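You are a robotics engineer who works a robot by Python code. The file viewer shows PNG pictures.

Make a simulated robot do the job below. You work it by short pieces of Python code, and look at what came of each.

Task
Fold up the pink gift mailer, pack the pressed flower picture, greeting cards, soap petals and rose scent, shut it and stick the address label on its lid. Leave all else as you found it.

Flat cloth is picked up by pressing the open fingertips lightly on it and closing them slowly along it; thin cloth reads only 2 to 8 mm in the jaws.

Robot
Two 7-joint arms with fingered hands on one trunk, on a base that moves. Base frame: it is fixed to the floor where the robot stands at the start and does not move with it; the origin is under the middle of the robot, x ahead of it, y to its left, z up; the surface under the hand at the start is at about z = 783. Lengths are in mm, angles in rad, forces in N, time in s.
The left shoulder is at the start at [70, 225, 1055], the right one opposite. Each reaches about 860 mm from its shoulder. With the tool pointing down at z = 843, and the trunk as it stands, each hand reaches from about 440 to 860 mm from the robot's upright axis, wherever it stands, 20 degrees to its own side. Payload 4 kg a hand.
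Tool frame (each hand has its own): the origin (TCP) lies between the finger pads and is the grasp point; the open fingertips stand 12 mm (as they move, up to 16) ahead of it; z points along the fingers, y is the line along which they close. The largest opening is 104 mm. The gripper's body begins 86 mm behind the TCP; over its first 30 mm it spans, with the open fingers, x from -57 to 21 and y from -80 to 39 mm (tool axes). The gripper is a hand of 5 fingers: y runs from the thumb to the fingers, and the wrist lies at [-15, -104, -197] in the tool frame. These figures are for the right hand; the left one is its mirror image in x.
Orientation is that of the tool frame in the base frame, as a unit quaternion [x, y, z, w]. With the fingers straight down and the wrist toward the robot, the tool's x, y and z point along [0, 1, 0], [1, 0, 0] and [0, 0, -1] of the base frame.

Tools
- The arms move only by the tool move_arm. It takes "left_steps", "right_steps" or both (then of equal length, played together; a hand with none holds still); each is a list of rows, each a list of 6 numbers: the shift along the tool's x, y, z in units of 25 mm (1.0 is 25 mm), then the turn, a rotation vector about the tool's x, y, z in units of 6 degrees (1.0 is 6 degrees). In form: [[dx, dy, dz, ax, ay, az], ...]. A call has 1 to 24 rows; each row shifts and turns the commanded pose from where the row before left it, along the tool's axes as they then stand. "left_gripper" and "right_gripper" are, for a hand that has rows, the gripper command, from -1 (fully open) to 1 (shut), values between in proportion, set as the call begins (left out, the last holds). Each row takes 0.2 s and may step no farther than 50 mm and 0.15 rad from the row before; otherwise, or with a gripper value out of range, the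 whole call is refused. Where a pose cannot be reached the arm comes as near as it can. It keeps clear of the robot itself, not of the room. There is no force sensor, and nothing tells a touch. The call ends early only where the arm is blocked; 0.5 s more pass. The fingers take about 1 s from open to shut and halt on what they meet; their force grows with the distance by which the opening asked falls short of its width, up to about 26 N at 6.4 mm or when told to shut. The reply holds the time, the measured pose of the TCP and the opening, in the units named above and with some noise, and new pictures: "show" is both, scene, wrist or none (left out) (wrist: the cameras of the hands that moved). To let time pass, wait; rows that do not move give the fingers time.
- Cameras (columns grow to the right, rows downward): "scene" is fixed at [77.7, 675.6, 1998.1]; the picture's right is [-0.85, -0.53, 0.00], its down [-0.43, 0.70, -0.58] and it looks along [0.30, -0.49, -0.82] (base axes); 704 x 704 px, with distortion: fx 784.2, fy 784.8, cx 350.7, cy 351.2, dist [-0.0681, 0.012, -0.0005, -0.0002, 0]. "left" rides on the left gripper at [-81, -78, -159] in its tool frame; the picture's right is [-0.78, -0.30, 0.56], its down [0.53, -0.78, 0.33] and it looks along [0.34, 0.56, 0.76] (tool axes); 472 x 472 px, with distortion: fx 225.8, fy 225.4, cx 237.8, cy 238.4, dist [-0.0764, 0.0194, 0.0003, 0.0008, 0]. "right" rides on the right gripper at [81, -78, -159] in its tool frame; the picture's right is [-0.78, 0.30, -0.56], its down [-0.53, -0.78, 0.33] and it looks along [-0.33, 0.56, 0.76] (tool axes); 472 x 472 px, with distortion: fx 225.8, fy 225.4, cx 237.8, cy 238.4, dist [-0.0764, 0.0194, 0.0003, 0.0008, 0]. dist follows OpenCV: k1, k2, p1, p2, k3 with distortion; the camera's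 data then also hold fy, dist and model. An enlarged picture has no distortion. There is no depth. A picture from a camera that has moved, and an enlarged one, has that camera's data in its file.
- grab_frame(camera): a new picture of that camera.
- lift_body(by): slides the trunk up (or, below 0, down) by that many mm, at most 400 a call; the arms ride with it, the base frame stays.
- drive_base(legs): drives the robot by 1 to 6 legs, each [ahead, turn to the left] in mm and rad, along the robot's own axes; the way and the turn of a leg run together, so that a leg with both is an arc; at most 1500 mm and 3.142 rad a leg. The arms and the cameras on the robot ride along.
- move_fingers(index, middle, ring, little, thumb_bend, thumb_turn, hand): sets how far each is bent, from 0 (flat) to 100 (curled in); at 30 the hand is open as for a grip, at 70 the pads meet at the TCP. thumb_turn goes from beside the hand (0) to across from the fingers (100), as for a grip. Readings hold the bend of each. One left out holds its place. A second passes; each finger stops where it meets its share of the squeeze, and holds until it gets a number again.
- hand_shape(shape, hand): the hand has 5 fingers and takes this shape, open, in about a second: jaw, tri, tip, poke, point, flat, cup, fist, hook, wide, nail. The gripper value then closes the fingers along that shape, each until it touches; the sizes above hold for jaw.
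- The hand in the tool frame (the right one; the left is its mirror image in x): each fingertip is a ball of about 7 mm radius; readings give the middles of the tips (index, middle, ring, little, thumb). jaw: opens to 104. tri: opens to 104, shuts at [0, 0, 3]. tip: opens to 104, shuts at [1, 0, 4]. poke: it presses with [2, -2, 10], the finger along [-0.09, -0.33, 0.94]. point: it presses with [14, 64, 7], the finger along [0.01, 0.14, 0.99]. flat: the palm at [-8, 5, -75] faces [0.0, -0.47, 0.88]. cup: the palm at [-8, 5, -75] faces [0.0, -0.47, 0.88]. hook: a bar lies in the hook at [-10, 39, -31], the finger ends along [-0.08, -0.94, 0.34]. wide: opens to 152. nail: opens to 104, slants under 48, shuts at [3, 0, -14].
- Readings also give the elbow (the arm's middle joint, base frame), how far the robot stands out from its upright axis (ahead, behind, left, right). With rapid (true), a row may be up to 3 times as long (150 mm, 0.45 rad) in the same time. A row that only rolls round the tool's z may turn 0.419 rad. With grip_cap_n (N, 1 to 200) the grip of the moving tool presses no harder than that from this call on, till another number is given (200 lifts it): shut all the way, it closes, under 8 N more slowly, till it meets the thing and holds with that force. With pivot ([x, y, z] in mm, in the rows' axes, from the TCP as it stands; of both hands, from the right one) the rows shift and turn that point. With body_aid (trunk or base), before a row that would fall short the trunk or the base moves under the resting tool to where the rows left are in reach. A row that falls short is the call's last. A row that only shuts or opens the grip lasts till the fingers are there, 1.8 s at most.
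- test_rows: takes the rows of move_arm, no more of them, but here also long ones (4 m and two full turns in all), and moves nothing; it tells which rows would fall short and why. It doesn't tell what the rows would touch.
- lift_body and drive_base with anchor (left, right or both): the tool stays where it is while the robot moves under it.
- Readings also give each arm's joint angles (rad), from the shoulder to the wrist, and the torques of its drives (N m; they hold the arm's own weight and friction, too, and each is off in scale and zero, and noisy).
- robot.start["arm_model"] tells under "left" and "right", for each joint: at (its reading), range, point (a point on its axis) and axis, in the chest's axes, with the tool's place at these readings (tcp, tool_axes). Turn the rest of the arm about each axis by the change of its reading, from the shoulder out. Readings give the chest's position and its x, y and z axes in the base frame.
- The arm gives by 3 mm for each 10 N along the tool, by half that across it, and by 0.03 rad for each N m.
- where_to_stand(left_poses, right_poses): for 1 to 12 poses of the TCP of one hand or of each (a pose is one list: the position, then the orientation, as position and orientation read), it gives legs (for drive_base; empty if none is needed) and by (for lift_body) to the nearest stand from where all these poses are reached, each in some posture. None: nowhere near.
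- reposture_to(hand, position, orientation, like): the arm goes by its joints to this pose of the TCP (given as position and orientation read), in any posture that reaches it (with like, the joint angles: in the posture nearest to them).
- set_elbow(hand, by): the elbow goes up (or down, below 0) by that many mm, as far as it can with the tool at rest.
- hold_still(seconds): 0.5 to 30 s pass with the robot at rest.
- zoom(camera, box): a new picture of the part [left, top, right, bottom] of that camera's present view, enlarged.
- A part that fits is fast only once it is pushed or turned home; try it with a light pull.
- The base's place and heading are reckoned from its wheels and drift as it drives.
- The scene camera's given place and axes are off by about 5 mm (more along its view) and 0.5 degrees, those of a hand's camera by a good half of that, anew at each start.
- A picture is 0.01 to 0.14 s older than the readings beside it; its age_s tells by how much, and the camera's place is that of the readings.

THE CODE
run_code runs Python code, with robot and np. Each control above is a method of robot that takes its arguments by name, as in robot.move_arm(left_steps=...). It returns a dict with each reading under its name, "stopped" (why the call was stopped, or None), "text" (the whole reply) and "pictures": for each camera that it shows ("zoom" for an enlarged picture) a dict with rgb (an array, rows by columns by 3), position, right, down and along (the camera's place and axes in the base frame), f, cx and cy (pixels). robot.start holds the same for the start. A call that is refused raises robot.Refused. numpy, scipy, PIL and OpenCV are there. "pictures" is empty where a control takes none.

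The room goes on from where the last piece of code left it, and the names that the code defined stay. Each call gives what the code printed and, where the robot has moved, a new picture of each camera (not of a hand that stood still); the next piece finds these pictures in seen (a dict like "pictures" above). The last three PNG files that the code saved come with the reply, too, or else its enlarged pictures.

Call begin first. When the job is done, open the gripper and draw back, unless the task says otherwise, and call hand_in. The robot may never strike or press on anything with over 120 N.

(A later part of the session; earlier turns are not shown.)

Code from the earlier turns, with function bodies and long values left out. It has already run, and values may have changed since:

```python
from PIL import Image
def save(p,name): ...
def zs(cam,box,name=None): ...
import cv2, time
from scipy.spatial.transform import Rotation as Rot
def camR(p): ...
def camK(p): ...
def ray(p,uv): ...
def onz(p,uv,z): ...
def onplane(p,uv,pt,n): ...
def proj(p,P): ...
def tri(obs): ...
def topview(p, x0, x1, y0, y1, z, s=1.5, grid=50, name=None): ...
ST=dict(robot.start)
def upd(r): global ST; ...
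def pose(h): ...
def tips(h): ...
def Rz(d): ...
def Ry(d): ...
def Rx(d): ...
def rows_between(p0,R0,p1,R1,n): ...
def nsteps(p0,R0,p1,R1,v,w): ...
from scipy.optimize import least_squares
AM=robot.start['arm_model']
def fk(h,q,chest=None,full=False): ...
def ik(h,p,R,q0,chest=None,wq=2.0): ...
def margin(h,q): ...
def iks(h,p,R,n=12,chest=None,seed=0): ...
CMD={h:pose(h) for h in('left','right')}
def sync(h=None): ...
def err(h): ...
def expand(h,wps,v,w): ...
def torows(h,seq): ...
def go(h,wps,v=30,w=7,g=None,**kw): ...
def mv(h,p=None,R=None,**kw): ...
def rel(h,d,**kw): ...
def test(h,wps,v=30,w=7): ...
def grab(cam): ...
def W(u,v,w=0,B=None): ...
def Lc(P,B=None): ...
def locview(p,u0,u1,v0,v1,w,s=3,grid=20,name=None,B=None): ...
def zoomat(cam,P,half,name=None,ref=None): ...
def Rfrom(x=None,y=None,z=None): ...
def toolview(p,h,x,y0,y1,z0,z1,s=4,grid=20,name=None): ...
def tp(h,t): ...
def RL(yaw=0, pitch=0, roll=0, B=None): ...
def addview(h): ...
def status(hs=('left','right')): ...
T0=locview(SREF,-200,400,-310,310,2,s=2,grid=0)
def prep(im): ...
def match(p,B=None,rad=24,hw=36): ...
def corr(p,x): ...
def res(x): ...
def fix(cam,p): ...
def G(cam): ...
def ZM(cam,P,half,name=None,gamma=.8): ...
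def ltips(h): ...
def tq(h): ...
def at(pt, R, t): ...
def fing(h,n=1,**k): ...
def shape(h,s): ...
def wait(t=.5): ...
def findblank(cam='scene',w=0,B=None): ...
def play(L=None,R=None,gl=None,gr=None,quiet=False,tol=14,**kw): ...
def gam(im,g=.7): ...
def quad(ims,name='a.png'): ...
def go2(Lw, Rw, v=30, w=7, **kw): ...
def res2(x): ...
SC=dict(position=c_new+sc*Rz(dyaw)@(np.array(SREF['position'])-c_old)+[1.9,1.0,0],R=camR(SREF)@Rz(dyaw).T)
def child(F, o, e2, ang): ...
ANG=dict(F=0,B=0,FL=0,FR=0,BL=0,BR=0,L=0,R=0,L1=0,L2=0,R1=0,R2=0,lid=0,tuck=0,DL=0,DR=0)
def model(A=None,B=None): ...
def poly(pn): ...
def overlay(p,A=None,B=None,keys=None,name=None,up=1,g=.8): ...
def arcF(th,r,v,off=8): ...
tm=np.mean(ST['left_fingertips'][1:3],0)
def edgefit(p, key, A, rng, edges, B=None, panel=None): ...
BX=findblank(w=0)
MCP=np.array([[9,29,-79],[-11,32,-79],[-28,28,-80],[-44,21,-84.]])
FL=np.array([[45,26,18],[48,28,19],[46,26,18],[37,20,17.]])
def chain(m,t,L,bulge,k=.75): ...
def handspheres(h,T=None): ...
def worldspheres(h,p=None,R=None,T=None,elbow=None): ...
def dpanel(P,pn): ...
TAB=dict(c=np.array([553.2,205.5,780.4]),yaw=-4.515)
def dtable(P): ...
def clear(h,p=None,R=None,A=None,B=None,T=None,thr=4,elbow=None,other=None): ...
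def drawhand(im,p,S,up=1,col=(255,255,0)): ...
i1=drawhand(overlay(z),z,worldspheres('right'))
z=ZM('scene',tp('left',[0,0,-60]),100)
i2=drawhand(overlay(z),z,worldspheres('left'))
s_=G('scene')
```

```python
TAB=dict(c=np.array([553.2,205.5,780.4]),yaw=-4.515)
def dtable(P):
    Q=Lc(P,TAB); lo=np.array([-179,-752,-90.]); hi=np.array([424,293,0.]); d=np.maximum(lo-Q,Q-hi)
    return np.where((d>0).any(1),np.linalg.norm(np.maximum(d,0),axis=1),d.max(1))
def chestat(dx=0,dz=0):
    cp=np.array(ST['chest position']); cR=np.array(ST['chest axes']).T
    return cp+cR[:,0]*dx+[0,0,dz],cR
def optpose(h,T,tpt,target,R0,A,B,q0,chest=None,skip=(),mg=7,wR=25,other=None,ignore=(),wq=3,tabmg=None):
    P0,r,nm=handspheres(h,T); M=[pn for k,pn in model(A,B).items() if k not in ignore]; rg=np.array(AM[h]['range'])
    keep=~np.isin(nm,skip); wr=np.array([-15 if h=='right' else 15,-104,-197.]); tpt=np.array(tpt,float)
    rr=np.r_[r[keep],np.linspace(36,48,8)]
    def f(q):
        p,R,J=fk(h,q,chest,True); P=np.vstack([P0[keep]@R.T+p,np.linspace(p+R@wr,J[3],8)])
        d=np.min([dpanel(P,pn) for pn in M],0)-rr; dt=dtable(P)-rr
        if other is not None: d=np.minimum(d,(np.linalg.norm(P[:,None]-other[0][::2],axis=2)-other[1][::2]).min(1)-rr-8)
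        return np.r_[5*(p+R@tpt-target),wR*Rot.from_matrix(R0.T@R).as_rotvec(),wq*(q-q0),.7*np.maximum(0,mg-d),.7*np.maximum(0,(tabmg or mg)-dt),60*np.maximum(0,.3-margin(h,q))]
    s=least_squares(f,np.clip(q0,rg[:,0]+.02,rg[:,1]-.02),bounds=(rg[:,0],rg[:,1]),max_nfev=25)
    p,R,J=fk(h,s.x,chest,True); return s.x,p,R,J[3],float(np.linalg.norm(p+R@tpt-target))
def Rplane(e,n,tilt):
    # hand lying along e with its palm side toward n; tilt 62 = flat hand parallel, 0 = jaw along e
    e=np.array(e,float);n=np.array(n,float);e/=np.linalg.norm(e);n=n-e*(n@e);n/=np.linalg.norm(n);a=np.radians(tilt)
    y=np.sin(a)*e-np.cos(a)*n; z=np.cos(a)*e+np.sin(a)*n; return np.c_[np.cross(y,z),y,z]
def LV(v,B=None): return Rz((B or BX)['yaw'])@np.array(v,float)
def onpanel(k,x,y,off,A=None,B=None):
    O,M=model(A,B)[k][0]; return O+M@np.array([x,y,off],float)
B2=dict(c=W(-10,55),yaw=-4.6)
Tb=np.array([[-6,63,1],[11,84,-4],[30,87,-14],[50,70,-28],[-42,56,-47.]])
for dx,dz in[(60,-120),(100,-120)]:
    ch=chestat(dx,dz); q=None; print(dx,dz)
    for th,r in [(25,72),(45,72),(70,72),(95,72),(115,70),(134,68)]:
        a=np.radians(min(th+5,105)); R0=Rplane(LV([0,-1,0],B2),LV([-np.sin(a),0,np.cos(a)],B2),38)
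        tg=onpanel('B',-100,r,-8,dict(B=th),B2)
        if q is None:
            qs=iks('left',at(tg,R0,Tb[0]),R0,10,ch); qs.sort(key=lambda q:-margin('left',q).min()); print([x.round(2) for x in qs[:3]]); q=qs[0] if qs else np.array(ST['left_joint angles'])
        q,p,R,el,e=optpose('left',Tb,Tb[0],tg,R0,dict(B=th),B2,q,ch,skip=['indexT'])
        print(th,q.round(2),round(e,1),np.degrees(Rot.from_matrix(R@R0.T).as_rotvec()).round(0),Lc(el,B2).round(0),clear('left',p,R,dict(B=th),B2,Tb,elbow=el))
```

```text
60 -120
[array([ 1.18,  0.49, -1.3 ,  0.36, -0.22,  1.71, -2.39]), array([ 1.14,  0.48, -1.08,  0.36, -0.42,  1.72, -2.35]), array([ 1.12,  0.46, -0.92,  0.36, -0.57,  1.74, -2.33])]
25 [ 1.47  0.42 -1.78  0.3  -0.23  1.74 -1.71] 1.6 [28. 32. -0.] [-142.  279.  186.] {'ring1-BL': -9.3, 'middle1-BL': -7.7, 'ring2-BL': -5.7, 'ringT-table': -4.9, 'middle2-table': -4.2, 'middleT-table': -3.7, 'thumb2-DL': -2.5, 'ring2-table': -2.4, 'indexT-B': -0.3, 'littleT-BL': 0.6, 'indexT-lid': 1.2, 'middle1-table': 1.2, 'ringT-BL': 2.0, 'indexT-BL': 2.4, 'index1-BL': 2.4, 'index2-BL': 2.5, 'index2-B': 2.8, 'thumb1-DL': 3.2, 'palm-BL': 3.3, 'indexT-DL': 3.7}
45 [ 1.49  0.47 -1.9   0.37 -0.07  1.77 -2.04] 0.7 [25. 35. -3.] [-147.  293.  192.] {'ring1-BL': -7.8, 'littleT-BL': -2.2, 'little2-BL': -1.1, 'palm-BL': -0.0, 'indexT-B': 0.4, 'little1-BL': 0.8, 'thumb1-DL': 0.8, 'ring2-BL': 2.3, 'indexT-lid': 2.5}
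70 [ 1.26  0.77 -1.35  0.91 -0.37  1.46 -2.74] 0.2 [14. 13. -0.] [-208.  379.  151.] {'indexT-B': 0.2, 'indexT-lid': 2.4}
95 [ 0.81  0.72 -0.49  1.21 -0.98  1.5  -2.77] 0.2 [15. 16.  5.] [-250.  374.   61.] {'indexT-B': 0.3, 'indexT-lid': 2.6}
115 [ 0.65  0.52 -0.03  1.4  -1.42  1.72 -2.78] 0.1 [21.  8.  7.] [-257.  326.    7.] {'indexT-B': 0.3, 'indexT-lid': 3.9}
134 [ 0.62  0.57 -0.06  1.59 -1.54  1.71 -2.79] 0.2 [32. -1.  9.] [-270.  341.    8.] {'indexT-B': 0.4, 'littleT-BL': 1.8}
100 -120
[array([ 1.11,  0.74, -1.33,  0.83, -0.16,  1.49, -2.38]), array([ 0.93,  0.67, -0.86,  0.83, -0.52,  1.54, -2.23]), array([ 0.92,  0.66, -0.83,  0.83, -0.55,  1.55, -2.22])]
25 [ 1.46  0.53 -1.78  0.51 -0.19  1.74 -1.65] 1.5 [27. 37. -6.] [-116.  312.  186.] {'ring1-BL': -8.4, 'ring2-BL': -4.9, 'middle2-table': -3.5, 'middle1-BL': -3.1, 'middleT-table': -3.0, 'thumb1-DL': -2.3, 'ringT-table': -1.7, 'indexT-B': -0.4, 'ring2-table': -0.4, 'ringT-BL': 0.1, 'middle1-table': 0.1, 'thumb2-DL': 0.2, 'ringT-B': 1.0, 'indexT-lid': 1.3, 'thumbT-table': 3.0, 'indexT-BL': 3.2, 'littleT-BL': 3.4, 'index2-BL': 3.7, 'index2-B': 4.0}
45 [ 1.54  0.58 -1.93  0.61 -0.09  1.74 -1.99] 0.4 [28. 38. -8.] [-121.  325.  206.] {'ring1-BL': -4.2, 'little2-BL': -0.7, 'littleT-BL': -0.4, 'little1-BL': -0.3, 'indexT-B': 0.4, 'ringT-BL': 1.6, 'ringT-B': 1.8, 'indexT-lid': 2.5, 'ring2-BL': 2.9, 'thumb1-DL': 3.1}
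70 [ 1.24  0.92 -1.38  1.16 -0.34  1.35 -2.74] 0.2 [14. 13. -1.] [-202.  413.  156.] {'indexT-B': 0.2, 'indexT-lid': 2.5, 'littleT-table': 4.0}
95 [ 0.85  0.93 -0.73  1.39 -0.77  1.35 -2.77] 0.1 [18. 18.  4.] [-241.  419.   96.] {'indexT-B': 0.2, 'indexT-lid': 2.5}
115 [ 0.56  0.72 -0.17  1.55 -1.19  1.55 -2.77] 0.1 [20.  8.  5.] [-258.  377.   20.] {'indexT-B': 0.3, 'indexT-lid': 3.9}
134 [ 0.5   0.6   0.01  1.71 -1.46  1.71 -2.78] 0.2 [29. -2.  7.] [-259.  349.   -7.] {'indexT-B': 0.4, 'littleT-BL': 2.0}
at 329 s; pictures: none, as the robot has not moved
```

```python
Tb=np.array([[-12,97,-24],[11,106,-19],[32,97,-23],[53,75,-35],[0,-59,2.]])
for dx,dz in[(60,-80)]:
    ch=chestat(dx,dz); q=np.array(ST['left_joint angles']); print(dx,dz)
    for th,r,yw,pt in [(20,72,-70,24),(30,72,-75,24),(45,72,-85,20),(70,70,-100,15),(95,68,-105,10),(115,66,-105,0),(134,66,-100,-5)]:
        R0=RL(yw,pt,B=B2); tg=onpanel('B',-85,r,-8,dict(B=th),B2)
        q,_=ik('left',at(tg,R0,Tb[0]),R0,q,ch)
        q,p,R,el,e=optpose('left',Tb,Tb[0],tg,R0,dict(B=th),B2,q,ch,skip=['indexT','index2'],mg=4)
        print(th,q.round(2),round(e,1),np.degrees(Rot.from_matrix(R@R0.T).as_rotvec()).round(0),Lc(el,B2).round(0),clear('left',p,R,dict(B=th),B2,Tb,elbow=el,thr=2))
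```

```text
60 -80
20 [ 1.24  0.64 -1.07  1.03  1.65 -1.38 -0.85] 0.0 [28. 13.  2.] [-185.  346.  182.] {'ring2-DL': -7.9, 'middle2-lid': -7.7, 'middle2-DL': -7.7, 'little2-DL': -6.8, 'indexT-B': -5.9, 'littleT-DL': -4.8, 'indexT-lid': -3.7, 'index2-B': -1.4, 'index2-lid': -1.0, 'ring1-DL': 0.0, 'middleT-lid': 1.0, 'ring2-lid': 1.1, 'thumbT-table': 1.1}
30 [ 1.16  0.65 -1.    0.93  1.91 -1.46 -0.57] 0.3 [12. 39. 15.] [-194.  349.  164.] {'indexT-B': -7.2, 'middle1-DL': -6.9, 'index2-B': -6.2, 'index2-lid': -6.2, 'indexT-lid': -5.9, 'middle2-DL': -4.6, 'thumbT-L2': -1.9, 'littleT-table': -1.2, 'ringT-table': -1.1, 'index2-DL': -0.6, 'thumbT-table': -0.3, 'thumbT-L1': 0.2, 'middle1-BL': 1.2, 'ring1-DL': 1.5, 'middle2-BL': 1.7}
45 [ 1.26  0.48 -0.98  0.51  1.93 -1.69 -0.96] 0.2 [10. 34. 12.] [-158.  298.  183.] {'index2-lid': -8.7, 'index2-DL': -6.5, 'indexT-lid': -6.3, 'index2-B': -4.5, 'indexT-B': -4.1, 'middle1-DL': -2.9, 'index1-DL': -2.7, 'thumbT-L2': -1.7, 'thumbT-table': -0.1, 'indexT-DL': 1.5}
70 [ 1.38  0.37 -1.04  0.29  1.93 -1.71 -1.82] 0.8 [ 2. -3.  1.] [-139.  264.  212.] {'index1-DL': -3.8, 'index2-DL': -3.3, 'index2-lid': -2.7, 'thumbT-table': -2.3, 'indexT-lid': -1.7, 'index2-B': -1.2, 'indexT-B': -0.8, 'palm-DL': -0.8}
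95 [ 1.37  0.48 -1.18  0.55  2.03 -1.71 -1.71] 0.0 [-0. -1.  1.] [-151.  297.  210.] {'indexT-B': 0.2}
115 [ 1.38  0.61 -1.22  0.89  1.94 -1.64 -1.52] 0.0 [-0.  0. -0.] [-170.  334.  215.] {'indexT-B': 0.2}
134 [ 1.35  0.74 -1.24  1.18  1.89 -1.54 -1.31] 0.0 [-0.  0. -0.] [-195.  370.  214.] {'indexT-B': 0.2}
at 329 s; pictures: none, as the robot has not moved
```

```python
mv('right',W(-78,3,46),RL(0,0),v=15,quiet=True)
go('right',[(None,None)]*3,g=1,grip_cap_n=14); wait(.5); print(ST['right_opening'],ltips('right').round(1))
B2=dict(c=W(-6,85),yaw=-4.6)
go('right',[(W(-78,3,48),None),(W(-78,3,48,B2),RL(0,0,B=B2)),(W(-78,3,46,B2),None)],v=8)
BX=findblank(w=0,B=B2)
```

```text
right loc [-77.9   2.7  44.2] err [ 0.  -0.3 -1.8] [-0.2  0.3  0.3] open 0.0 q [ 1.39  0.31 -1.69  1.84  0.71 -1.47  1.63] marg 0.54 elb [ 265.  -83. 1064.]
0.0 [[-73.5   8.9  40.1]
 [-73.   -8.9  41.3]
 [-73.6 -25.7  44.4]
 [-75.6 -40.7  56.5]
 [-86.    3.   40.8]]
right loc [-81.7  84.7  44. ] err [ 2.1 -1.7 -2. ] [-0.1  0.4 -0.2] open 0.0 q [ 1.39  0.06 -1.68  1.64  0.74 -1.49  1.65] marg 0.47 elb [ 281.   -4. 1064.]
Traceback (most recent call last):
  File "code49", line 6, in <module>
    BX=findblank(w=0,B=B2)
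  File "code26", line 15, in findblank
    M,inl=cv2.estimateAffinePartial2D(A,Bq,ransacReprojThreshold=2.5)
          ~~~~~~~~~~~~~~~~~~~~~~~~~~~^^^^^^^^^^^^^^^^^^^^^^^^^^^^^^^^
cv2.error: OpenCV(4.12.0) /io/opencv/modules/calib3d/src/ptsetreg.cpp:1108: error: (-215:Assertion failed) count >= 0 && to.checkVector(2) == count in function 'estimateAffinePartial2D'
at 336 s; pictures: scene, right
```

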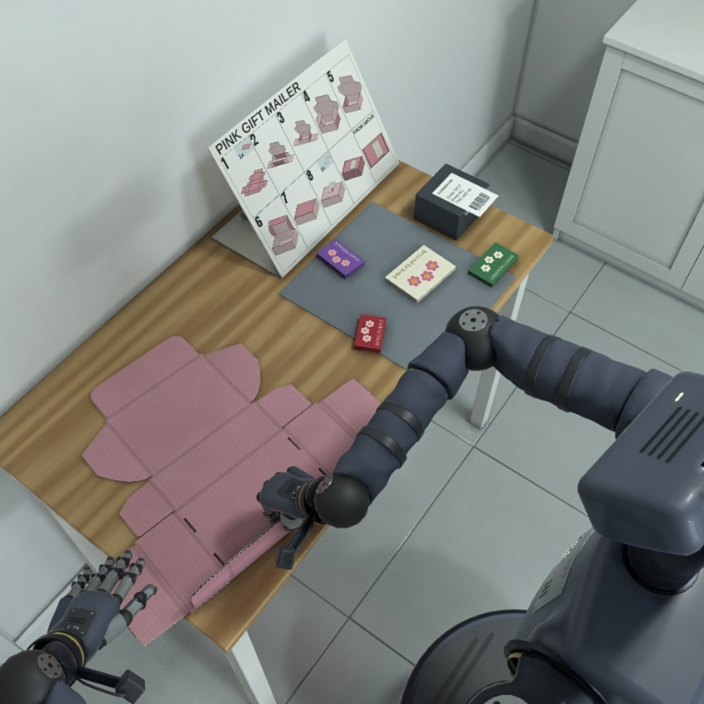

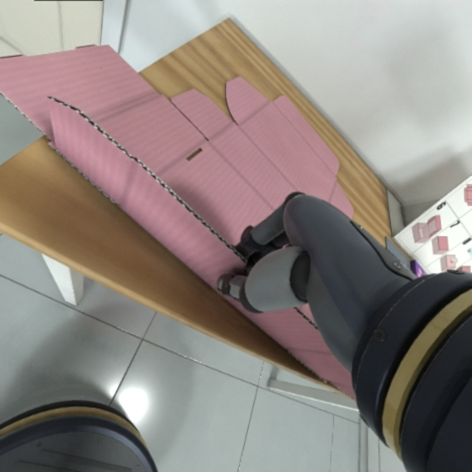

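```python
def fitpts(p,pairs,w=0):
    P=onz(p,[b for a,b in pairs],782+w)[:,:2]; A=np.array([a for a,b in pairs],float)
    a0=A-A.mean(0); p0=P-P.mean(0); th=np.arctan2((a0[:,0]*p0[:,1]-a0[:,1]*p0[:,0]).sum(),(a0*p0).sum())
    R=Rz(np.degrees(th))[:2,:2]; c=P.mean(0)-R@A.mean(0); print('res',np.linalg.norm(A@R.T+c-P,axis=1).round(1))
    return dict(c=np.array([c[0],c[1],782.]),yaw=float(np.degrees(th)))
s_=G('scene'); Bg=fitpts(s_,[((41,112),(189.5,524.5)),((41,-112),(294,443.5))]); print(Bg)
BX=findblank(w=0,B=Bg)
```

```text
res [0.2 0.2]
{'c': array([499.199, 285.277, 782.   ]), 'yaw': -16.098975473946815}
blank {'c': array([499.153, 285.304, 782.   ]), 'yaw': np.float64(-15.635478109648037)} 15 15 1.0000004231110473
at 336 s; pictures: none, as the robot has not moved
```

```python
go('right',[(None,None)]*2,g=1,grip_cap_n=26,quiet=True)
p0,R0=CMD['right']
go('right',[(p0+[0,0,2],None),(p0+[0,0,2],Rz(12)@R0)],w=2,quiet=True)
s_=G('scene')
def findblank2(B,cam='scene',w=0,yaws=(0,-3,3,-6,6,-9,9),piv=(-76,0)):
    best=None; p=G(cam); Tp=prep(T0)
    for dy in yaws:
        c=W(piv[0],piv[1],0,B); Bn=dict(c=c-Rz(B['yaw']+dy)@np.array([piv[0],piv[1],0.]),yaw=B['yaw']+dy)
        Ip=prep(locview(p,-200,400,-310,310,w,s=2,grid=0,B=Bn)); m=cv2.matchTemplate(Ip[10:760,190:1050],Tp[50:720,230:1010],cv2.TM_CCOEFF_NORMED).max()
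        if best is None or m>best[0]: best=(m,Bn)
    return findblank(cam,w,best[1])
BX=findblank2(dict(c=B2['c'],yaw=B2['yaw']),yaws=np.arange(-12,7,2))
```

```text
blank {'c': array([500.244, 295.334, 782.   ]), 'yaw': np.float64(-7.418895971090718)} 14 14 0.999684646093904
at 339 s; pictures: scene, right
```

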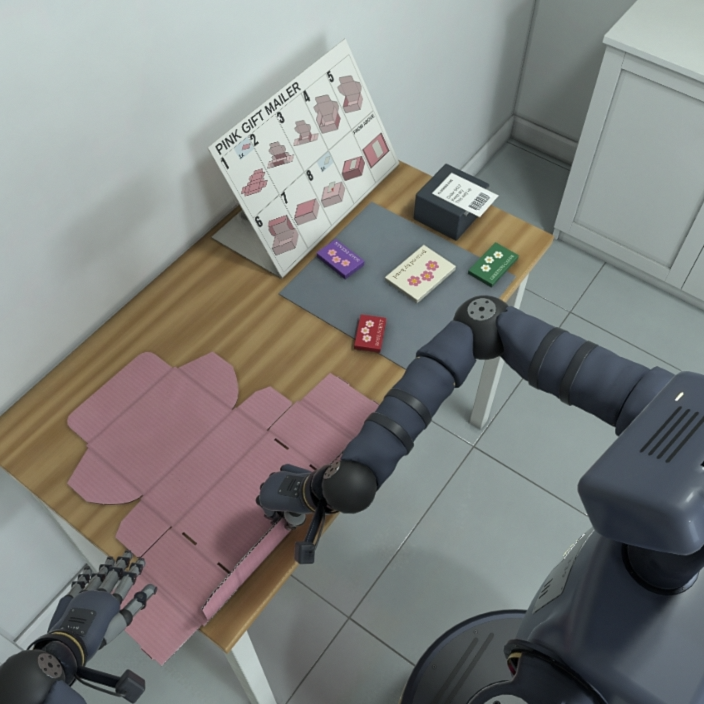

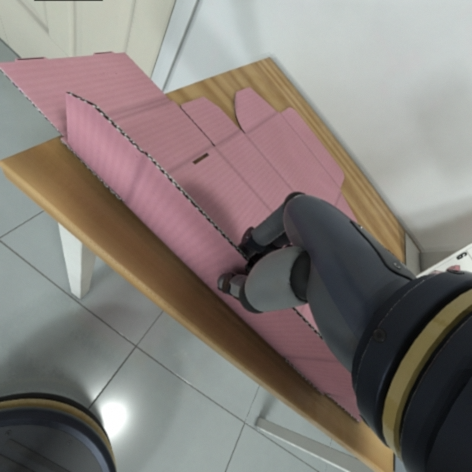

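```python
p0,R0=CMD['right']
go('right',[(p0,Rz(3)@R0),(p0-[0,0,2],None)],w=2,quiet=True)
go('right',[(None,None)]*3,g=0,quiet=True)
rel('right',[0,0,80],quiet=True)
BX=findblank2(BX,yaws=np.arange(-3,6,1.5))
mv('right',W(-10,-110,190),RL(35,0),quiet=True)
mv('left',W(-10,330,190),RL(-55,0),quiet=True)
b1=findblank('left',w=0); b2=findblank('right',w=0)
r=upd(robot.drive_base(legs=[[95,0]])); print(r['stopped'],r['robot x, y, heading'],r['chest position']); sync()
go2([(W(-10,330,190),RL(-55,0))],[(W(-10,-110,190),RL(35,0))])
b3=findblank('left',w=0); b4=findblank('right',w=0)
```

```text
blank {'c': array([499.743, 298.311, 782.   ]), 'yaw': np.float64(-4.710128785659756)} 13 13 1.0004080738837022
blank {'c': array([498.185, 294.149, 782.   ]), 'yaw': np.float64(-4.708964251617781)} 13 13 1.0056740558234865
blank {'c': array([500.142, 298.697, 782.   ]), 'yaw': np.float64(-4.626148674048419)} 10 10 1.0007075494812263
None [4.4, 247.1, -0.095] [0.1, 250.2, 1126.2]
left loc [ -9.5 331.9 190.5] err [0.6 1.9 0.5] [-0.1  0.2 -0.2] open 0.1 q [ 1.02  1.44 -0.82  1.64  1.97 -1.31 -0.79] marg 0.69 elb [ 176.  786. 1107.]
right loc [ -10.1 -110.1  188.6] err [-0.1 -0.1 -1.4] [-0.   0.2  0.1] open 52.7 q [ 1.61  0.59 -1.47  2.05  1.17 -1.24  0.9 ] marg 0.46 elb [ 318. -175. 1137.]
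blank {'c': array([498.065, 295.886, 782.   ]), 'yaw': np.float64(-4.468332262285308)} 13 13 1.0074283798603856
blank {'c': array([496.986, 299.402, 782.   ]), 'yaw': np.float64(-4.397942003095999)} 10 10 0.9998222260051315
at 349 s; pictures: scene, right, left
```

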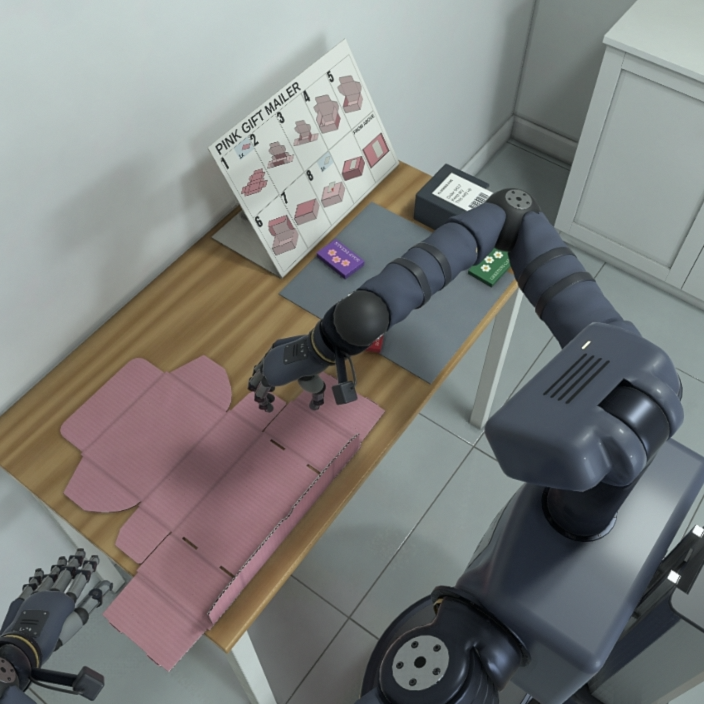

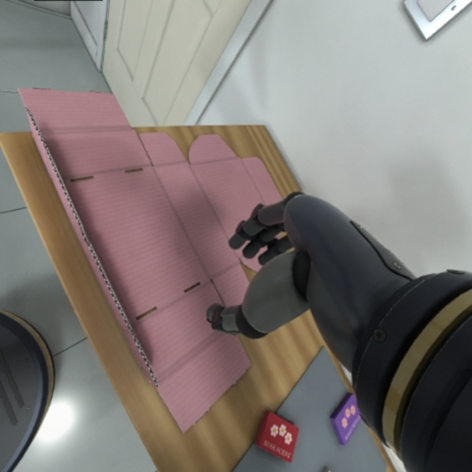

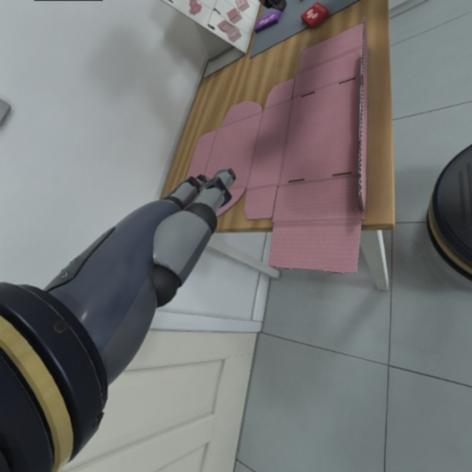

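```python
def shiftworld(d,dyaw,about):
    global BX
    f=lambda P:np.array(about)+Rz(dyaw)@(np.array(P)-about)+np.array([d[0],d[1],0])
    SC['position']=f(SC['position']); SC['R']=SC['R']@Rz(dyaw).T
    TAB['c']=f(TAB['c']); TAB['yaw']+=dyaw; BX=dict(c=f(BX['c']),yaw=BX['yaw']+dyaw)
shiftworld([-1.8,1.0],.23,BX['c'].copy())
fing('left',2,thumb_turn=100,thumb_bend=20); print(ST['left_fingertips'])
Tb=np.array(ST['left_fingertips']); ti=Tb[0]
q=np.array(ST['left_joint angles'])
plan=[(18,70,-72,33),(30,70,-74,32),(45,70,-80,27),(60,70,-92,20),(75,69,-102,14),(95,68,-105,10),(115,66,-105,0),(134,66,-100,-5)]
for th,r,yw,pt in plan:
    R=RL(yw,pt); p=at(onpanel('B',-88,r,-8,dict(B=th)),R,ti); q,e=ik('left',p,R,q); el=fk('left',q,full=True)[2][3]
    print(th,q.round(2),round(e,1),clear('left',p,R,dict(B=th),elbow=el,thr=1))
q=np.array(ST['right_joint angles'])
for p,R in[(W(-78,3,46),RL(0,0)),(W(-55,3,155),RL(0,-8)),(W(-80,75,11),RL(0,0)),(W(-77,70,11),RL(20,0))]:
    q,e=ik('right',p,R,q); print(q.round(2),e)
```

```text
[[-12.2, 95.6, -24.8], [10.9, 106.8, -19.1], [32.1, 95.5, -20.5], [53.9, 74.6, -32.8], [-5.4, -67.7, -0.4]]
18 [ 0.8   0.56 -0.69  0.61  2.17 -1.29 -1.8 ] 0.1 {'middle1-BL': -8.4, 'palm-BL': -7.2, 'index2-B': -6.9, 'indexT-B': -6.4, 'index2-BL': -2.9, 'thumbT-table': -2.9, 'middle1-DL': -2.4, 'middle2-DL': -1.9, 'index1-BL': -1.4, 'thumb2-table': -0.4, 'middle2-BL': 0.5, 'middle2-lid': 0.9}
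30 [ 0.81  0.58 -0.7   0.66  2.16 -1.31 -1.76] 0.0 {'index2-B': -6.9, 'indexT-B': -6.4, 'middle1-BL': -4.3, 'palm-BL': -2.9, 'index2-BL': -2.6, 'index2-lid': -1.5, 'thumbT-table': -1.5, 'indexT-lid': -1.0, 'middle1-DL': -0.5, 'middle2-DL': -0.0}
45 [ 0.9   0.6  -0.77  0.67  2.09 -1.39 -1.71] 0.0 {'index2-B': -8.0, 'indexT-B': -7.5, 'index2-lid': -6.3, 'indexT-lid': -5.8, 'index2-DL': -3.9, 'index2-BL': -3.2, 'indexT-DL': -0.6, 'middle1-DL': 0.9}
60 [ 1.11  0.49 -0.88  0.42  1.97 -1.61 -1.83] 0.1 {'index2-DL': -8.3, 'index1-DL': -8.0, 'index2-lid': -7.1, 'indexT-lid': -5.5, 'index2-B': -4.9, 'indexT-B': -4.4, 'indexT-DL': -0.6}
75 [ 1.24  0.39 -0.98  0.23  1.87 -1.74 -1.98] 0.1 {'index2-lid': -1.4, 'indexT-lid': -0.9, 'index2-DL': -0.5, 'indexT-B': -0.3, 'index2-B': -0.2, 'index1-DL': -0.2}
95 [ 1.15  0.55 -0.98  0.65  1.88 -1.69 -1.79] 0.0 {'indexT-B': 0.2}
115 [ 1.11  0.69 -1.01  1.02  1.79 -1.6  -1.57] 0.0 {'indexT-B': 0.2}
134 [ 1.06  0.81 -1.02  1.28  1.74 -1.51 -1.38] 0.0 {'indexT-B': 0.2}
[ 1.31  0.04 -1.68  1.92  0.67 -1.74  1.84] 0.04086489359774193
[ 1.46  0.05 -1.4   1.83  0.99 -1.82  1.64] 0.013162283838151045
[ 1.25 -0.18 -1.74  1.65  0.63 -1.67  1.84] 0.014639684687137174
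[ 1.31 -0.06 -1.77  1.75  0.63 -1.42  1.59] 0.011571216579408426
at 353 s; pictures: scene, left
```

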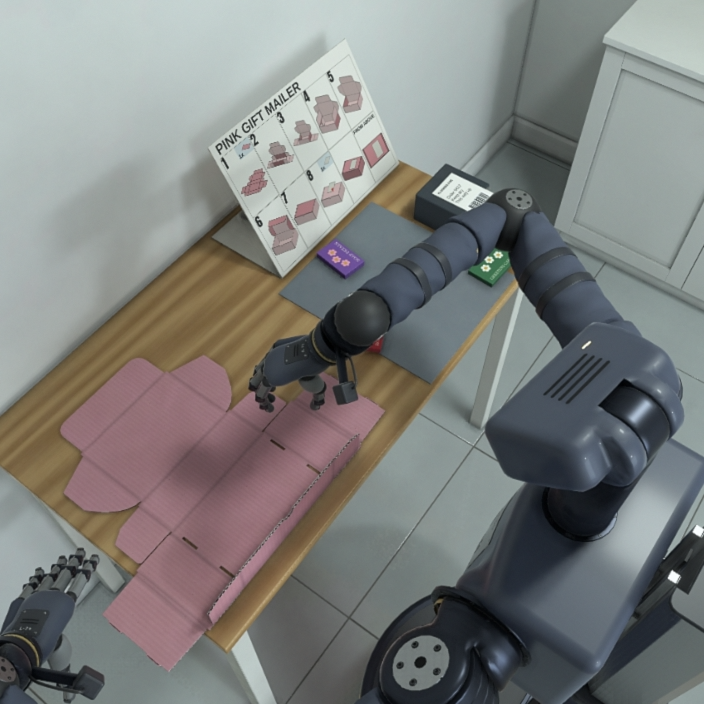

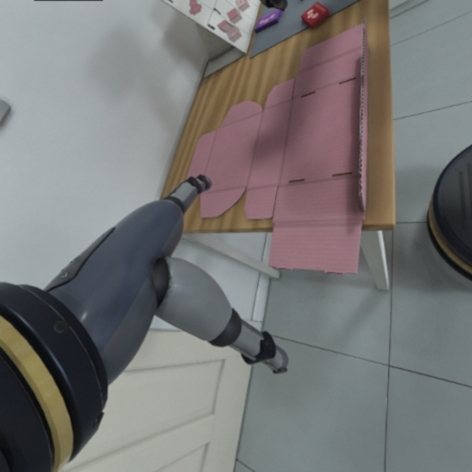

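```python
FL=np.array([[44,25,17.5],[49,28,19.5],[46,26,18],[37,20,17.5]])
fing('left',2,thumb_turn=95,thumb_bend=0); print(ST['left_fingertips'])
Tb=np.array(ST['left_fingertips']); ti=Tb[0]
R=RL(-72,31)
print(clear('left',at(W(142,90,14),R,ti),R,dict(B=22)))
go('left',[(at(W(140,260,130),R,ti),R),(at(W(142,235,15),R,ti),R)],v=25); print(ltips('left').round(1),clear('left'))
go('right',[(W(-78,3,130),RL(0,0)),(W(-78,3,46),None)],v=20,quiet=True)
go('right',[(None,None)]*3,g=1,grip_cap_n=22,quiet=True); wait(.5)
go('right',[(W(-74,3,90),RL(0,-4)),(W(-54,3,160),RL(0,-9))],v=8)
z=ZM('left',W(140,150,30),100,'a.png')
```

```text
[[-12.2, 95.6, -24.8], [10.9, 106.8, -19.1], [32.1, 95.5, -20.5], [54.2, 74.2, -34.3], [-10.0, -76.9, -6.3]]
{'middle1-BL': -8.7, 'index2-BL': -8.4, 'palm-BL': -7.5, 'index2-B': -6.6, 'index1-BL': -6.1, 'indexT-B': -4.3, 'middle1-DL': -3.3, 'middle2-DL': -3.0, 'middle2-BL': -1.2, 'middle2-B': 1.1, 'middle2-lid': 1.1, 'indexT-BL': 2.0, 'middleT-lid': 3.6}
left hand would fall short: row 8, 9, 10, 11, 12, 13 (row 8: the arm is stretched; short by 10.0 mm and 0.035 rad; the last pose is in reach with the trunk moved by -150.0 mm; with body_aid the robot looks for a place from which the rows are in reach)
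left fingertips at the last pose, as now bent (base frame): [[659.0, 523.0, 797.0], [684.0, 516.0, 798.0], [702.0, 532.0, 792.0], [717.0, 561.0, 793.0], [628.0, 658.0, 691.0]]
Traceback (most recent call last):
  File "code54", line 7, in <module>
    go('left',[(at(W(140,260,130),R,ti),R),(at(W(142,235,15),R,ti),R)],v=25); print(ltips('left').round(1),clear('left'))
    ~~^^^^^^^^^^^^^^^^^^^^^^^^^^^^^^^^^^^^^^^^^^^^^^^^^^^^^^^^^^^^^^^^^^^^^^
  File "code7", line 76, in go
    return play(L=s,gl=g,**kw) if h=='left' else play(R=s,gr=g,**kw)
           ~~~~^^^^^^^^^^^^^^^
  File "code30", line 11, in play
    if 'fall short' in tt: print(tt); raise RuntimeError('rows out of reach; nothing moved in this chunk')
                                      ^^^^^^^^^^^^^^^^^^^^^^^^^^^^^^^^^^^^^^^^^^^^^^^^^^^^^^^^^^^^^^^^^^^^
RuntimeError: rows out of reach; nothing moved in this chunk
at 354 s; pictures: scene, left
```

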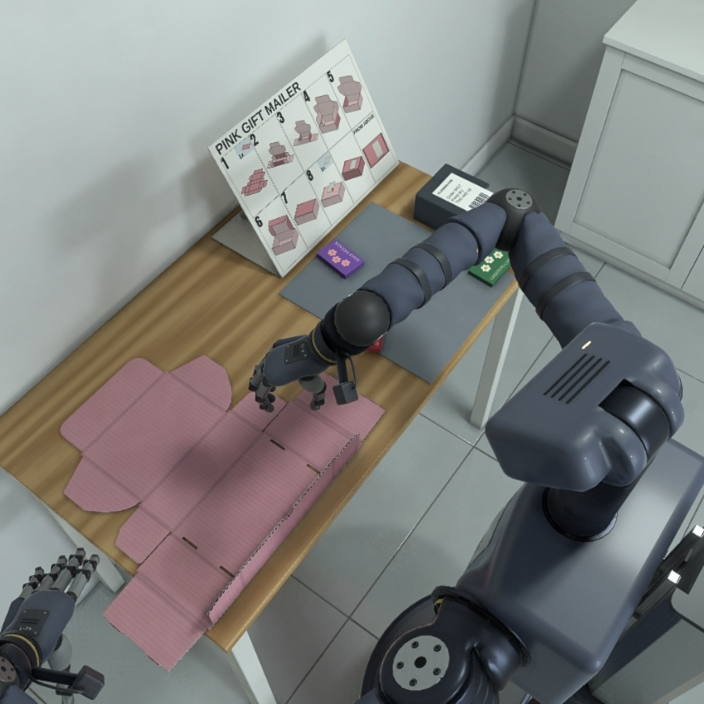

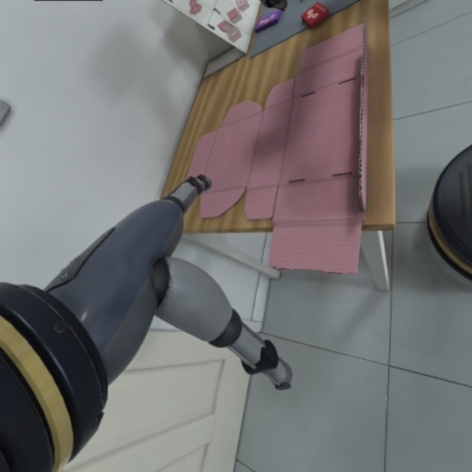

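```python
for dz in(-80,-120,-160):
    ch=chestat(0,dz); print(dz)
    q=np.array(ST['left_joint angles'])
    for v,yw in[(222,-62),(150,-68),(90,-72)]:
        R=RL(yw,31); q,e=ik('left',at(W(142,v,15),R,ti),R,q,ch); print(' L',q.round(2),round(e,1))
    q=np.array(ST['right_joint angles'])
    for p,R in[(W(-78,3,125),RL(0,5)),(W(-78,3,46),RL(0,5)),(W(-55,3,160),RL(0,-4)),(W(-77,70,11),RL(20,0))]:
        q,e=ik('right',p,R,q,ch,wq=.5); print(' R',q.round(2),round(e,1),margin('right',q).min().round(2))
```

```text
-80
 L [ 0.75  0.88 -0.62  0.84  2.25 -1.27 -1.61] 0.1
 L [ 0.78  0.81 -0.67  0.93  2.21 -1.24 -1.56] 0.0
 L [ 0.8   0.74 -0.72  0.99  2.17 -1.2  -1.51] 0.0
 R [ 1.71  0.02 -1.51  2.    1.03 -1.83  1.87] 0.0 0.17
 R [ 1.59  0.01 -1.68  2.01  0.87 -1.76  1.95] 0.0 0.25
 R [ 1.72  0.05 -1.39  1.83  1.19 -1.81  1.68] 0.0 0.2
 R [ 1.51 -0.06 -1.69  1.83  0.83 -1.47  1.6 ] 0.0 0.34
-120
 L [ 0.78  0.94 -0.63  0.94  2.26 -1.26 -1.51] 0.1
 L [ 0.81  0.86 -0.68  1.02  2.21 -1.23 -1.46] 0.0
 L [ 0.84  0.79 -0.72  1.08  2.17 -1.19 -1.42] 0.0
 R [ 1.82  0.03 -1.46  1.97  1.14 -1.82  1.85] 0.0 0.19
 R [ 1.7   0.01 -1.63  2.01  0.99 -1.76  1.95] 0.0 0.25
 R [ 1.82  0.05 -1.36  1.78  1.29 -1.81  1.65] 0.0 0.2
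 R [ 1.61 -0.06 -1.64  1.84  0.94 -1.48  1.59] 0.0 0.34
-160
 L [ 0.82  0.99 -0.64  1.01  2.26 -1.26 -1.42] 0.0
 L [ 0.86  0.9  -0.69  1.09  2.21 -1.23 -1.37] 0.0
 L [ 0.89  0.83 -0.73  1.14  2.17 -1.2  -1.33] 0.0
 R [ 1.92  0.03 -1.42  1.93  1.25 -1.81  1.81] 0.0 0.2
 R [ 1.8   0.02 -1.58  2.    1.1  -1.75  1.92] 0.0 0.26
 R [ 1.92  0.05 -1.34  1.72  1.37 -1.81  1.6 ] 0.0 0.2
 R [ 1.7  -0.05 -1.59  1.84  1.04 -1.5   1.56] 0.0 0.35
at 354 s; pictures: none, as the robot has not moved
```

```python
r=upd(robot.lift_body(by=-100,anchor='both')); print(r['stopped'],r['chest position']); sync()
R=RL(-64,31)
go('left',[(at(W(140,250,130),R,ti),R),(at(W(142,224,15),R,ti),R)],v=25); print(ltips('left').round(1),clear('left'))
go('right',[(W(-78,3,125),RL(0,4)),(W(-78,3,46),None)],v=20)
go('right',[(None,None)]*3,g=1,grip_cap_n=22,quiet=True); wait(.5)
go('right',[(W(-74,3,90),RL(0,0)),(W(-54,3,160),RL(0,-5))],v=8)
z=ZM('left',W(140,150,30),100,'a.png')
```

```text
None [1.8, 248.9, 1029.1]
left loc [126.3 295.9 -54.4] err [4.  4.  1.1] [-0.  -0.3  0.3] open 160.0 q [ 0.84  0.88 -0.68  0.78  2.27 -1.33 -1.62] marg 0.59 elb [290. 696. 889.]
[[145.7 228.4  16.2]
 [172.  227.5  17.2]
 [186.7 246.1  13.3]
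 [195.1 278.7  14. ]
 [ 86.9 353.4 -88.8]] {}
right loc [-75.    1.9  46. ] err [ 2.9 -1.3  0. ] [-0.2 -0.1 -0.2] open 52.7 q [ 1.75 -0.   -1.73  2.    1.02 -1.66  2.  ] marg 0.35 elb [ 376.    6. 1082.]
right loc [-51.3   2.9 160.6] err [ 2.7 -0.3  0.6] [ 0.  -0.2 -0.1] open 0.0 q [ 1.88  0.06 -1.47  1.79  1.34 -1.7   1.68] marg 0.31 elb [ 363.  -12. 1125.]
at 370 s; pictures: scene, right, left, a.png
```

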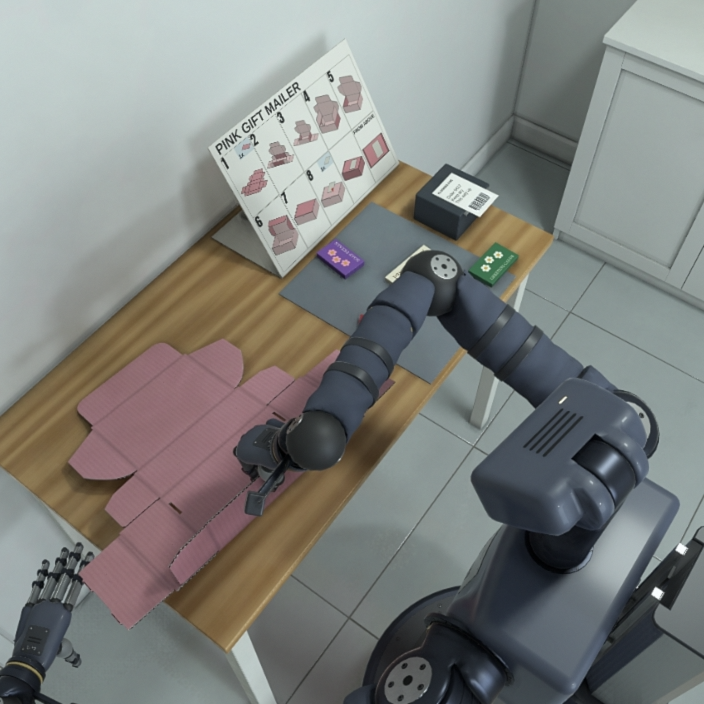

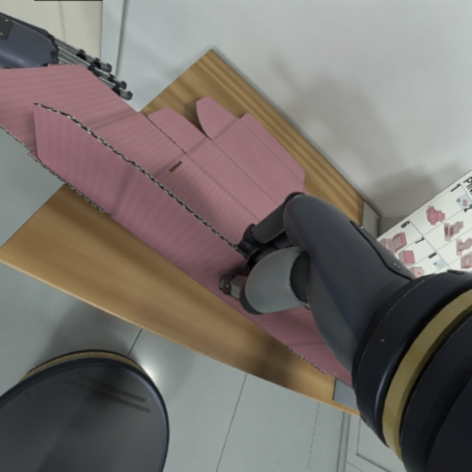

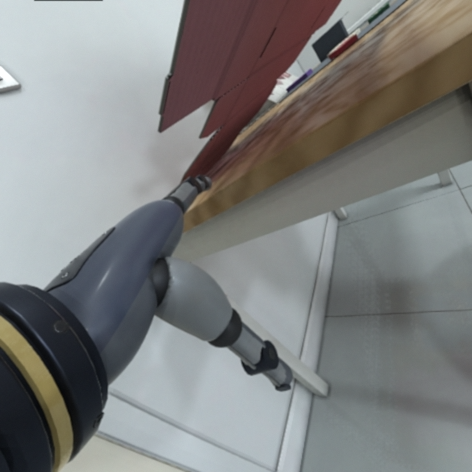

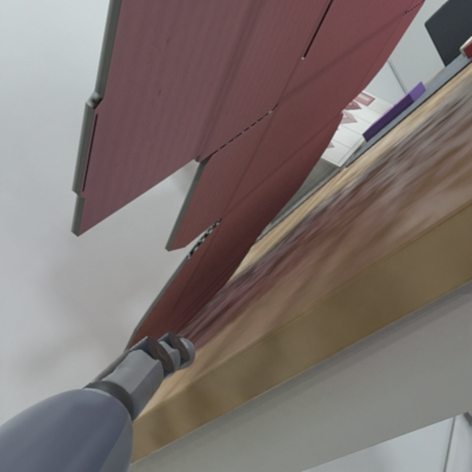

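```python
s_=G('scene'); pr=G('right')
for a,b in[((104.5,510),(166,108)),((69,466),(209,96)),((81,477),(198,101))]:
    X,e=tri([(s_,a),(pr,b)]); print(Lc(X).round(1),np.round(e,1))
X,e=tri([(s_,(104.5,510)),(z,(167,249))]); print(Lc(X).round(1),e)
```

```text
[167.1 162.1  51.1] [0.2 0.2]
[290.4 134.7  25. ] [4.4 4.4]
[254.2 140.   29.5] [1.5 1.5]
[165.8 162.9  53.8] [0.31699420047042953, 0.31699420047050497]
at 370 s; pictures: none, as the robot has not moved
```

```python
p0,R0=CMD['right']
go('right',[(p0+LV([-6,0,0]),Rz(8)@R0)],w=2,quiet=True)
quad([gam(ZM('scene',W(130,150,40),75)['rgb']),gam(ZM('right',W(150,150,40),70)['rgb'])])
ZA=ZM('scene',W(130,150,40),75); ZB=ZM('right',W(150,150,40),70)
```

```text
at 372 s; pictures: scene, right, a.png
```

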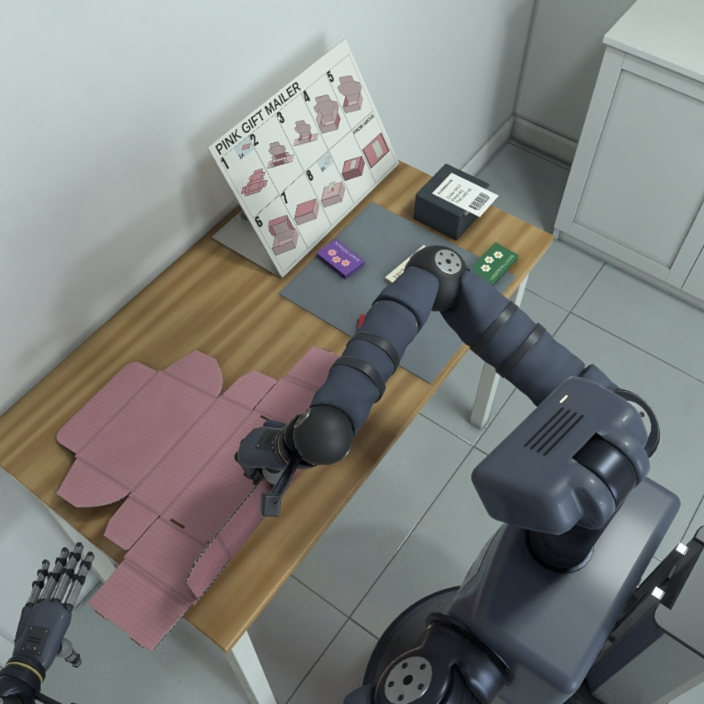

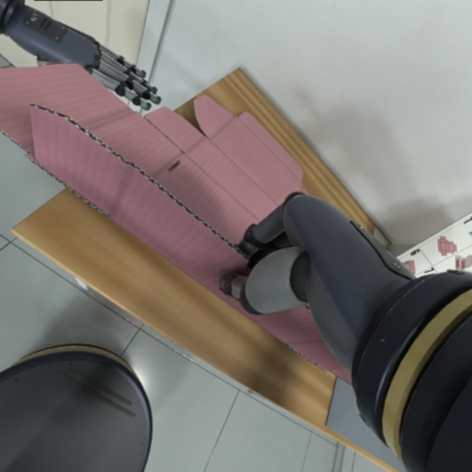

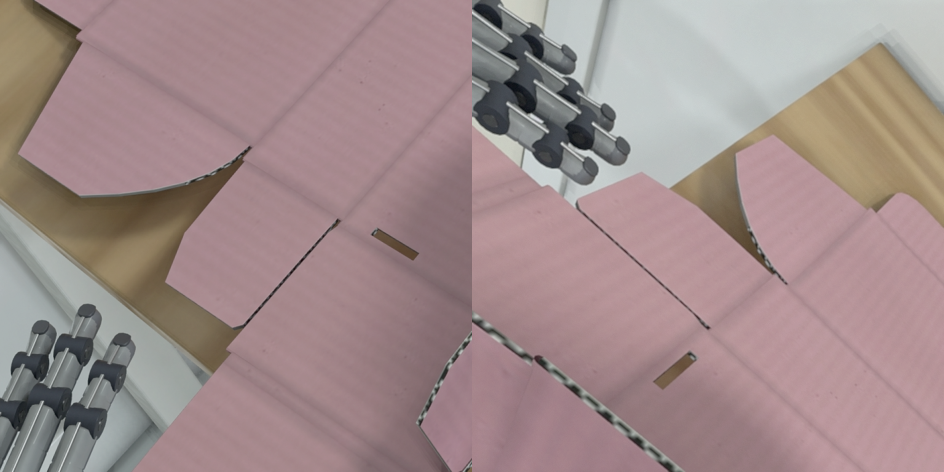

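```python
k=704/472
for a,b in[((166,281),(640-472,173)),((20,153),(773-472,136)),((81,197),(737-472,154)),((339,220),(709-472,328))]:
    X,e=tri([(ZA,np.array(a)*k),(ZB,b)]); print(Lc(X).round(1),np.round(e,1))
R=RL(-70,31)
go('left',[(at(W(139,150,14),RL(-67,31),ti),RL(-67,31)),(at(W(138,88,14),R,ti),R)],v=12); print(ltips('left').round(1))
```

```text
[135.2 192.7  54.2] [0.2 0.2]
[267.9 184.5  21.9] [0.2 0.2]
[215.9 183.5  34.9] [1.1 1.1]
[ 81.8 119.7  68.9] [0.6 0.6]
left loc [129.3 157.9 -55.6] err [3.6 0.4 0.9] [-0.  -0.1  0.5] open 160.3 q [ 0.8   0.81 -0.77  1.1   2.22 -1.1  -1.45] marg 0.64 elb [295. 678. 870.]
[[142.   88.8  14.9]
 [168.   85.2  15.9]
 [184.  102.6  12. ]
 [197.1 134.   13. ]
 [ 95.3 220.1 -89.4]]
at 375 s; pictures: scene, left
```

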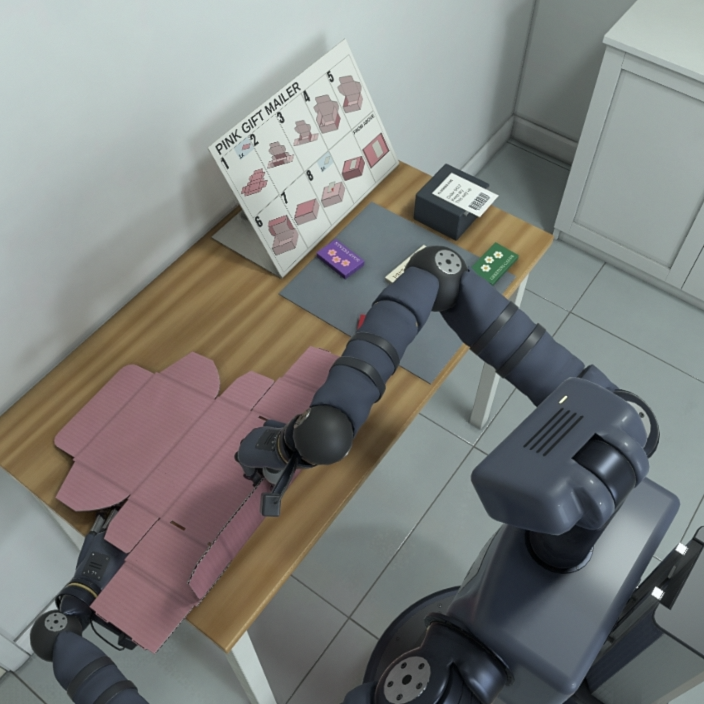

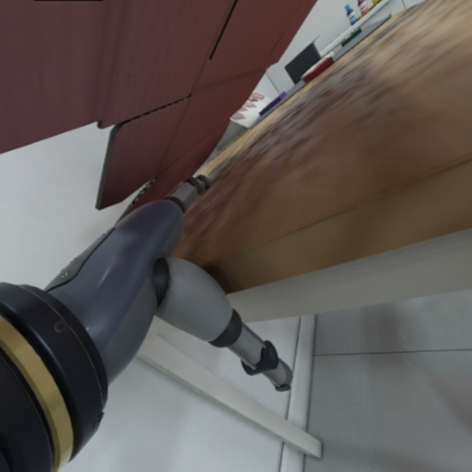

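```python
R=RL(-72,31)
go('left',[(at(W(138,134,16),R,ti),R)],v=12)
P,r_,nm=worldspheres('left'); print('cam',Lc(P[-1]).round(0))
go('right',[(W(-76,3,95),Rz(8)@RL(0,-1))],v=8,quiet=True)
i1=gam(ZM('scene',W(40,220,30),100)['rgb'])
go('right',[(W(-77,3,47),Rz(7)@RL(0,1))],v=8)
i2=gam(ZM('scene',W(40,220,30),100)['rgb']); quad([i1,i2])
```

```text
left loc [130.5 205.8 -53.5] err [2.4 2.1 1. ] [-0.3 -0.3  0.1] open 157.6 q [ 0.85  0.8  -0.74  0.92  2.23 -1.29 -1.56] marg 0.63 elb [300. 674. 881.]
cam [  1. 330.  45.]
right loc [-76.5   4.9  49.3] err [0.7 1.9 2.3] [-0.2  0.  -0.3] open 0.0 q [ 1.73  0.06 -1.69  2.    1.03 -1.58  1.85] marg 0.43 elb [ 376.   -9. 1075.]
at 380 s; pictures: scene, right, left, a.png
```

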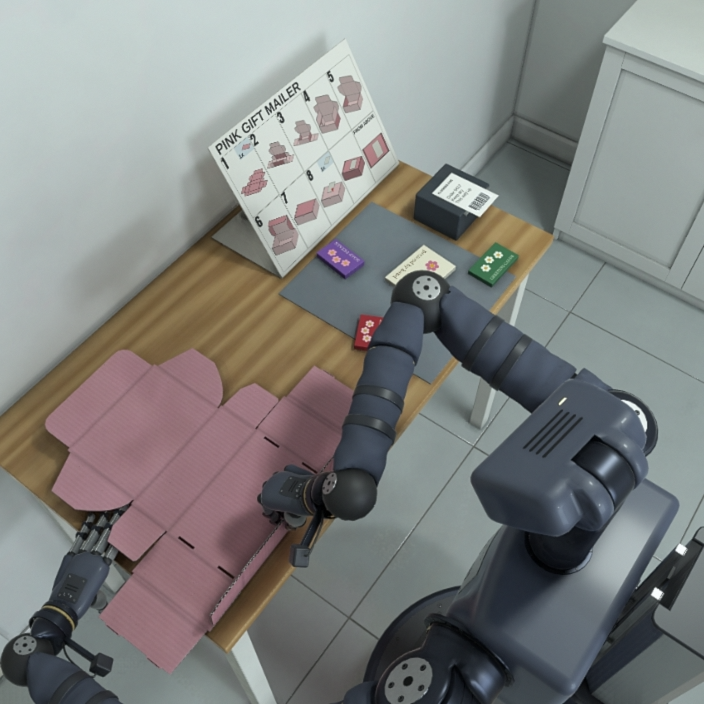

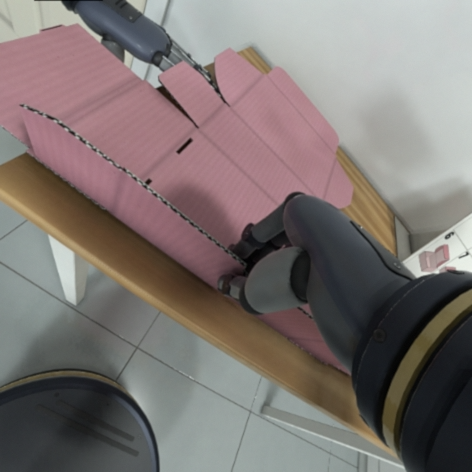

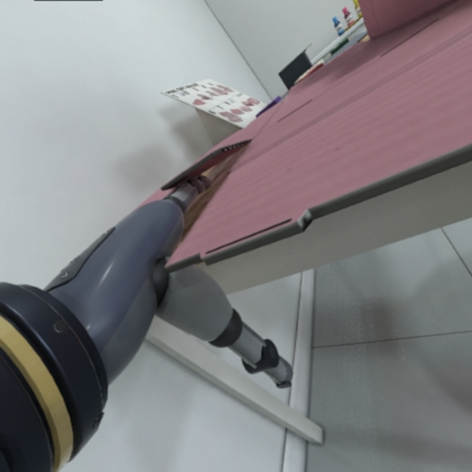

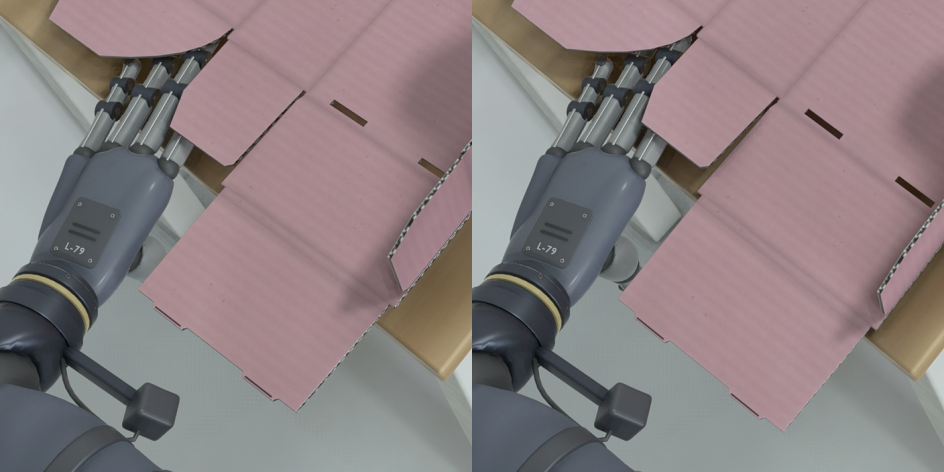

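```python
R=RL(-72,31)
go('left',[(at(W(137,115,13),R,ti),R),(at(W(137,90,14),R,ti),R)],v=6); print(ltips('left').round(1))
go('right',[(None,None)]*3,g=-.2,quiet=True)
go('right',[(W(-77,3,125),RL(7,1))],quiet=True)
fing('right',1,index=30,middle=30,ring=32,little=30,thumb_bend=30)
Tr=np.array(ST['right_fingertips']); print(Tr)
z=ZM('scene',W(60,100,10),130); overlay(z,dict(B=12),name='a.png')
```

```text
left loc [131.5 161.9 -56.3] err [4.5 2.  0.2] [-0.2 -0.3  0.3] open 159.0 q [ 0.83  0.78 -0.76  1.04  2.22 -1.18 -1.49] marg 0.65 elb [302. 674. 873.]
[[141.3  92.5  14.4]
 [166.9  88.2  15. ]
 [184.2 104.1  12.4]
 [198.1 135.5  12.5]
 [100.6 223.5 -91.2]]
[[  6.2  52.    5.1]
 [-10.5  58.5   4.3]
 [-27.   57.1  -0.3]
 [-42.9  57.6 -19.5]
 [ -3.9 -58.7   0.4]]
at 387 s; pictures: scene, right, left, a.png
```

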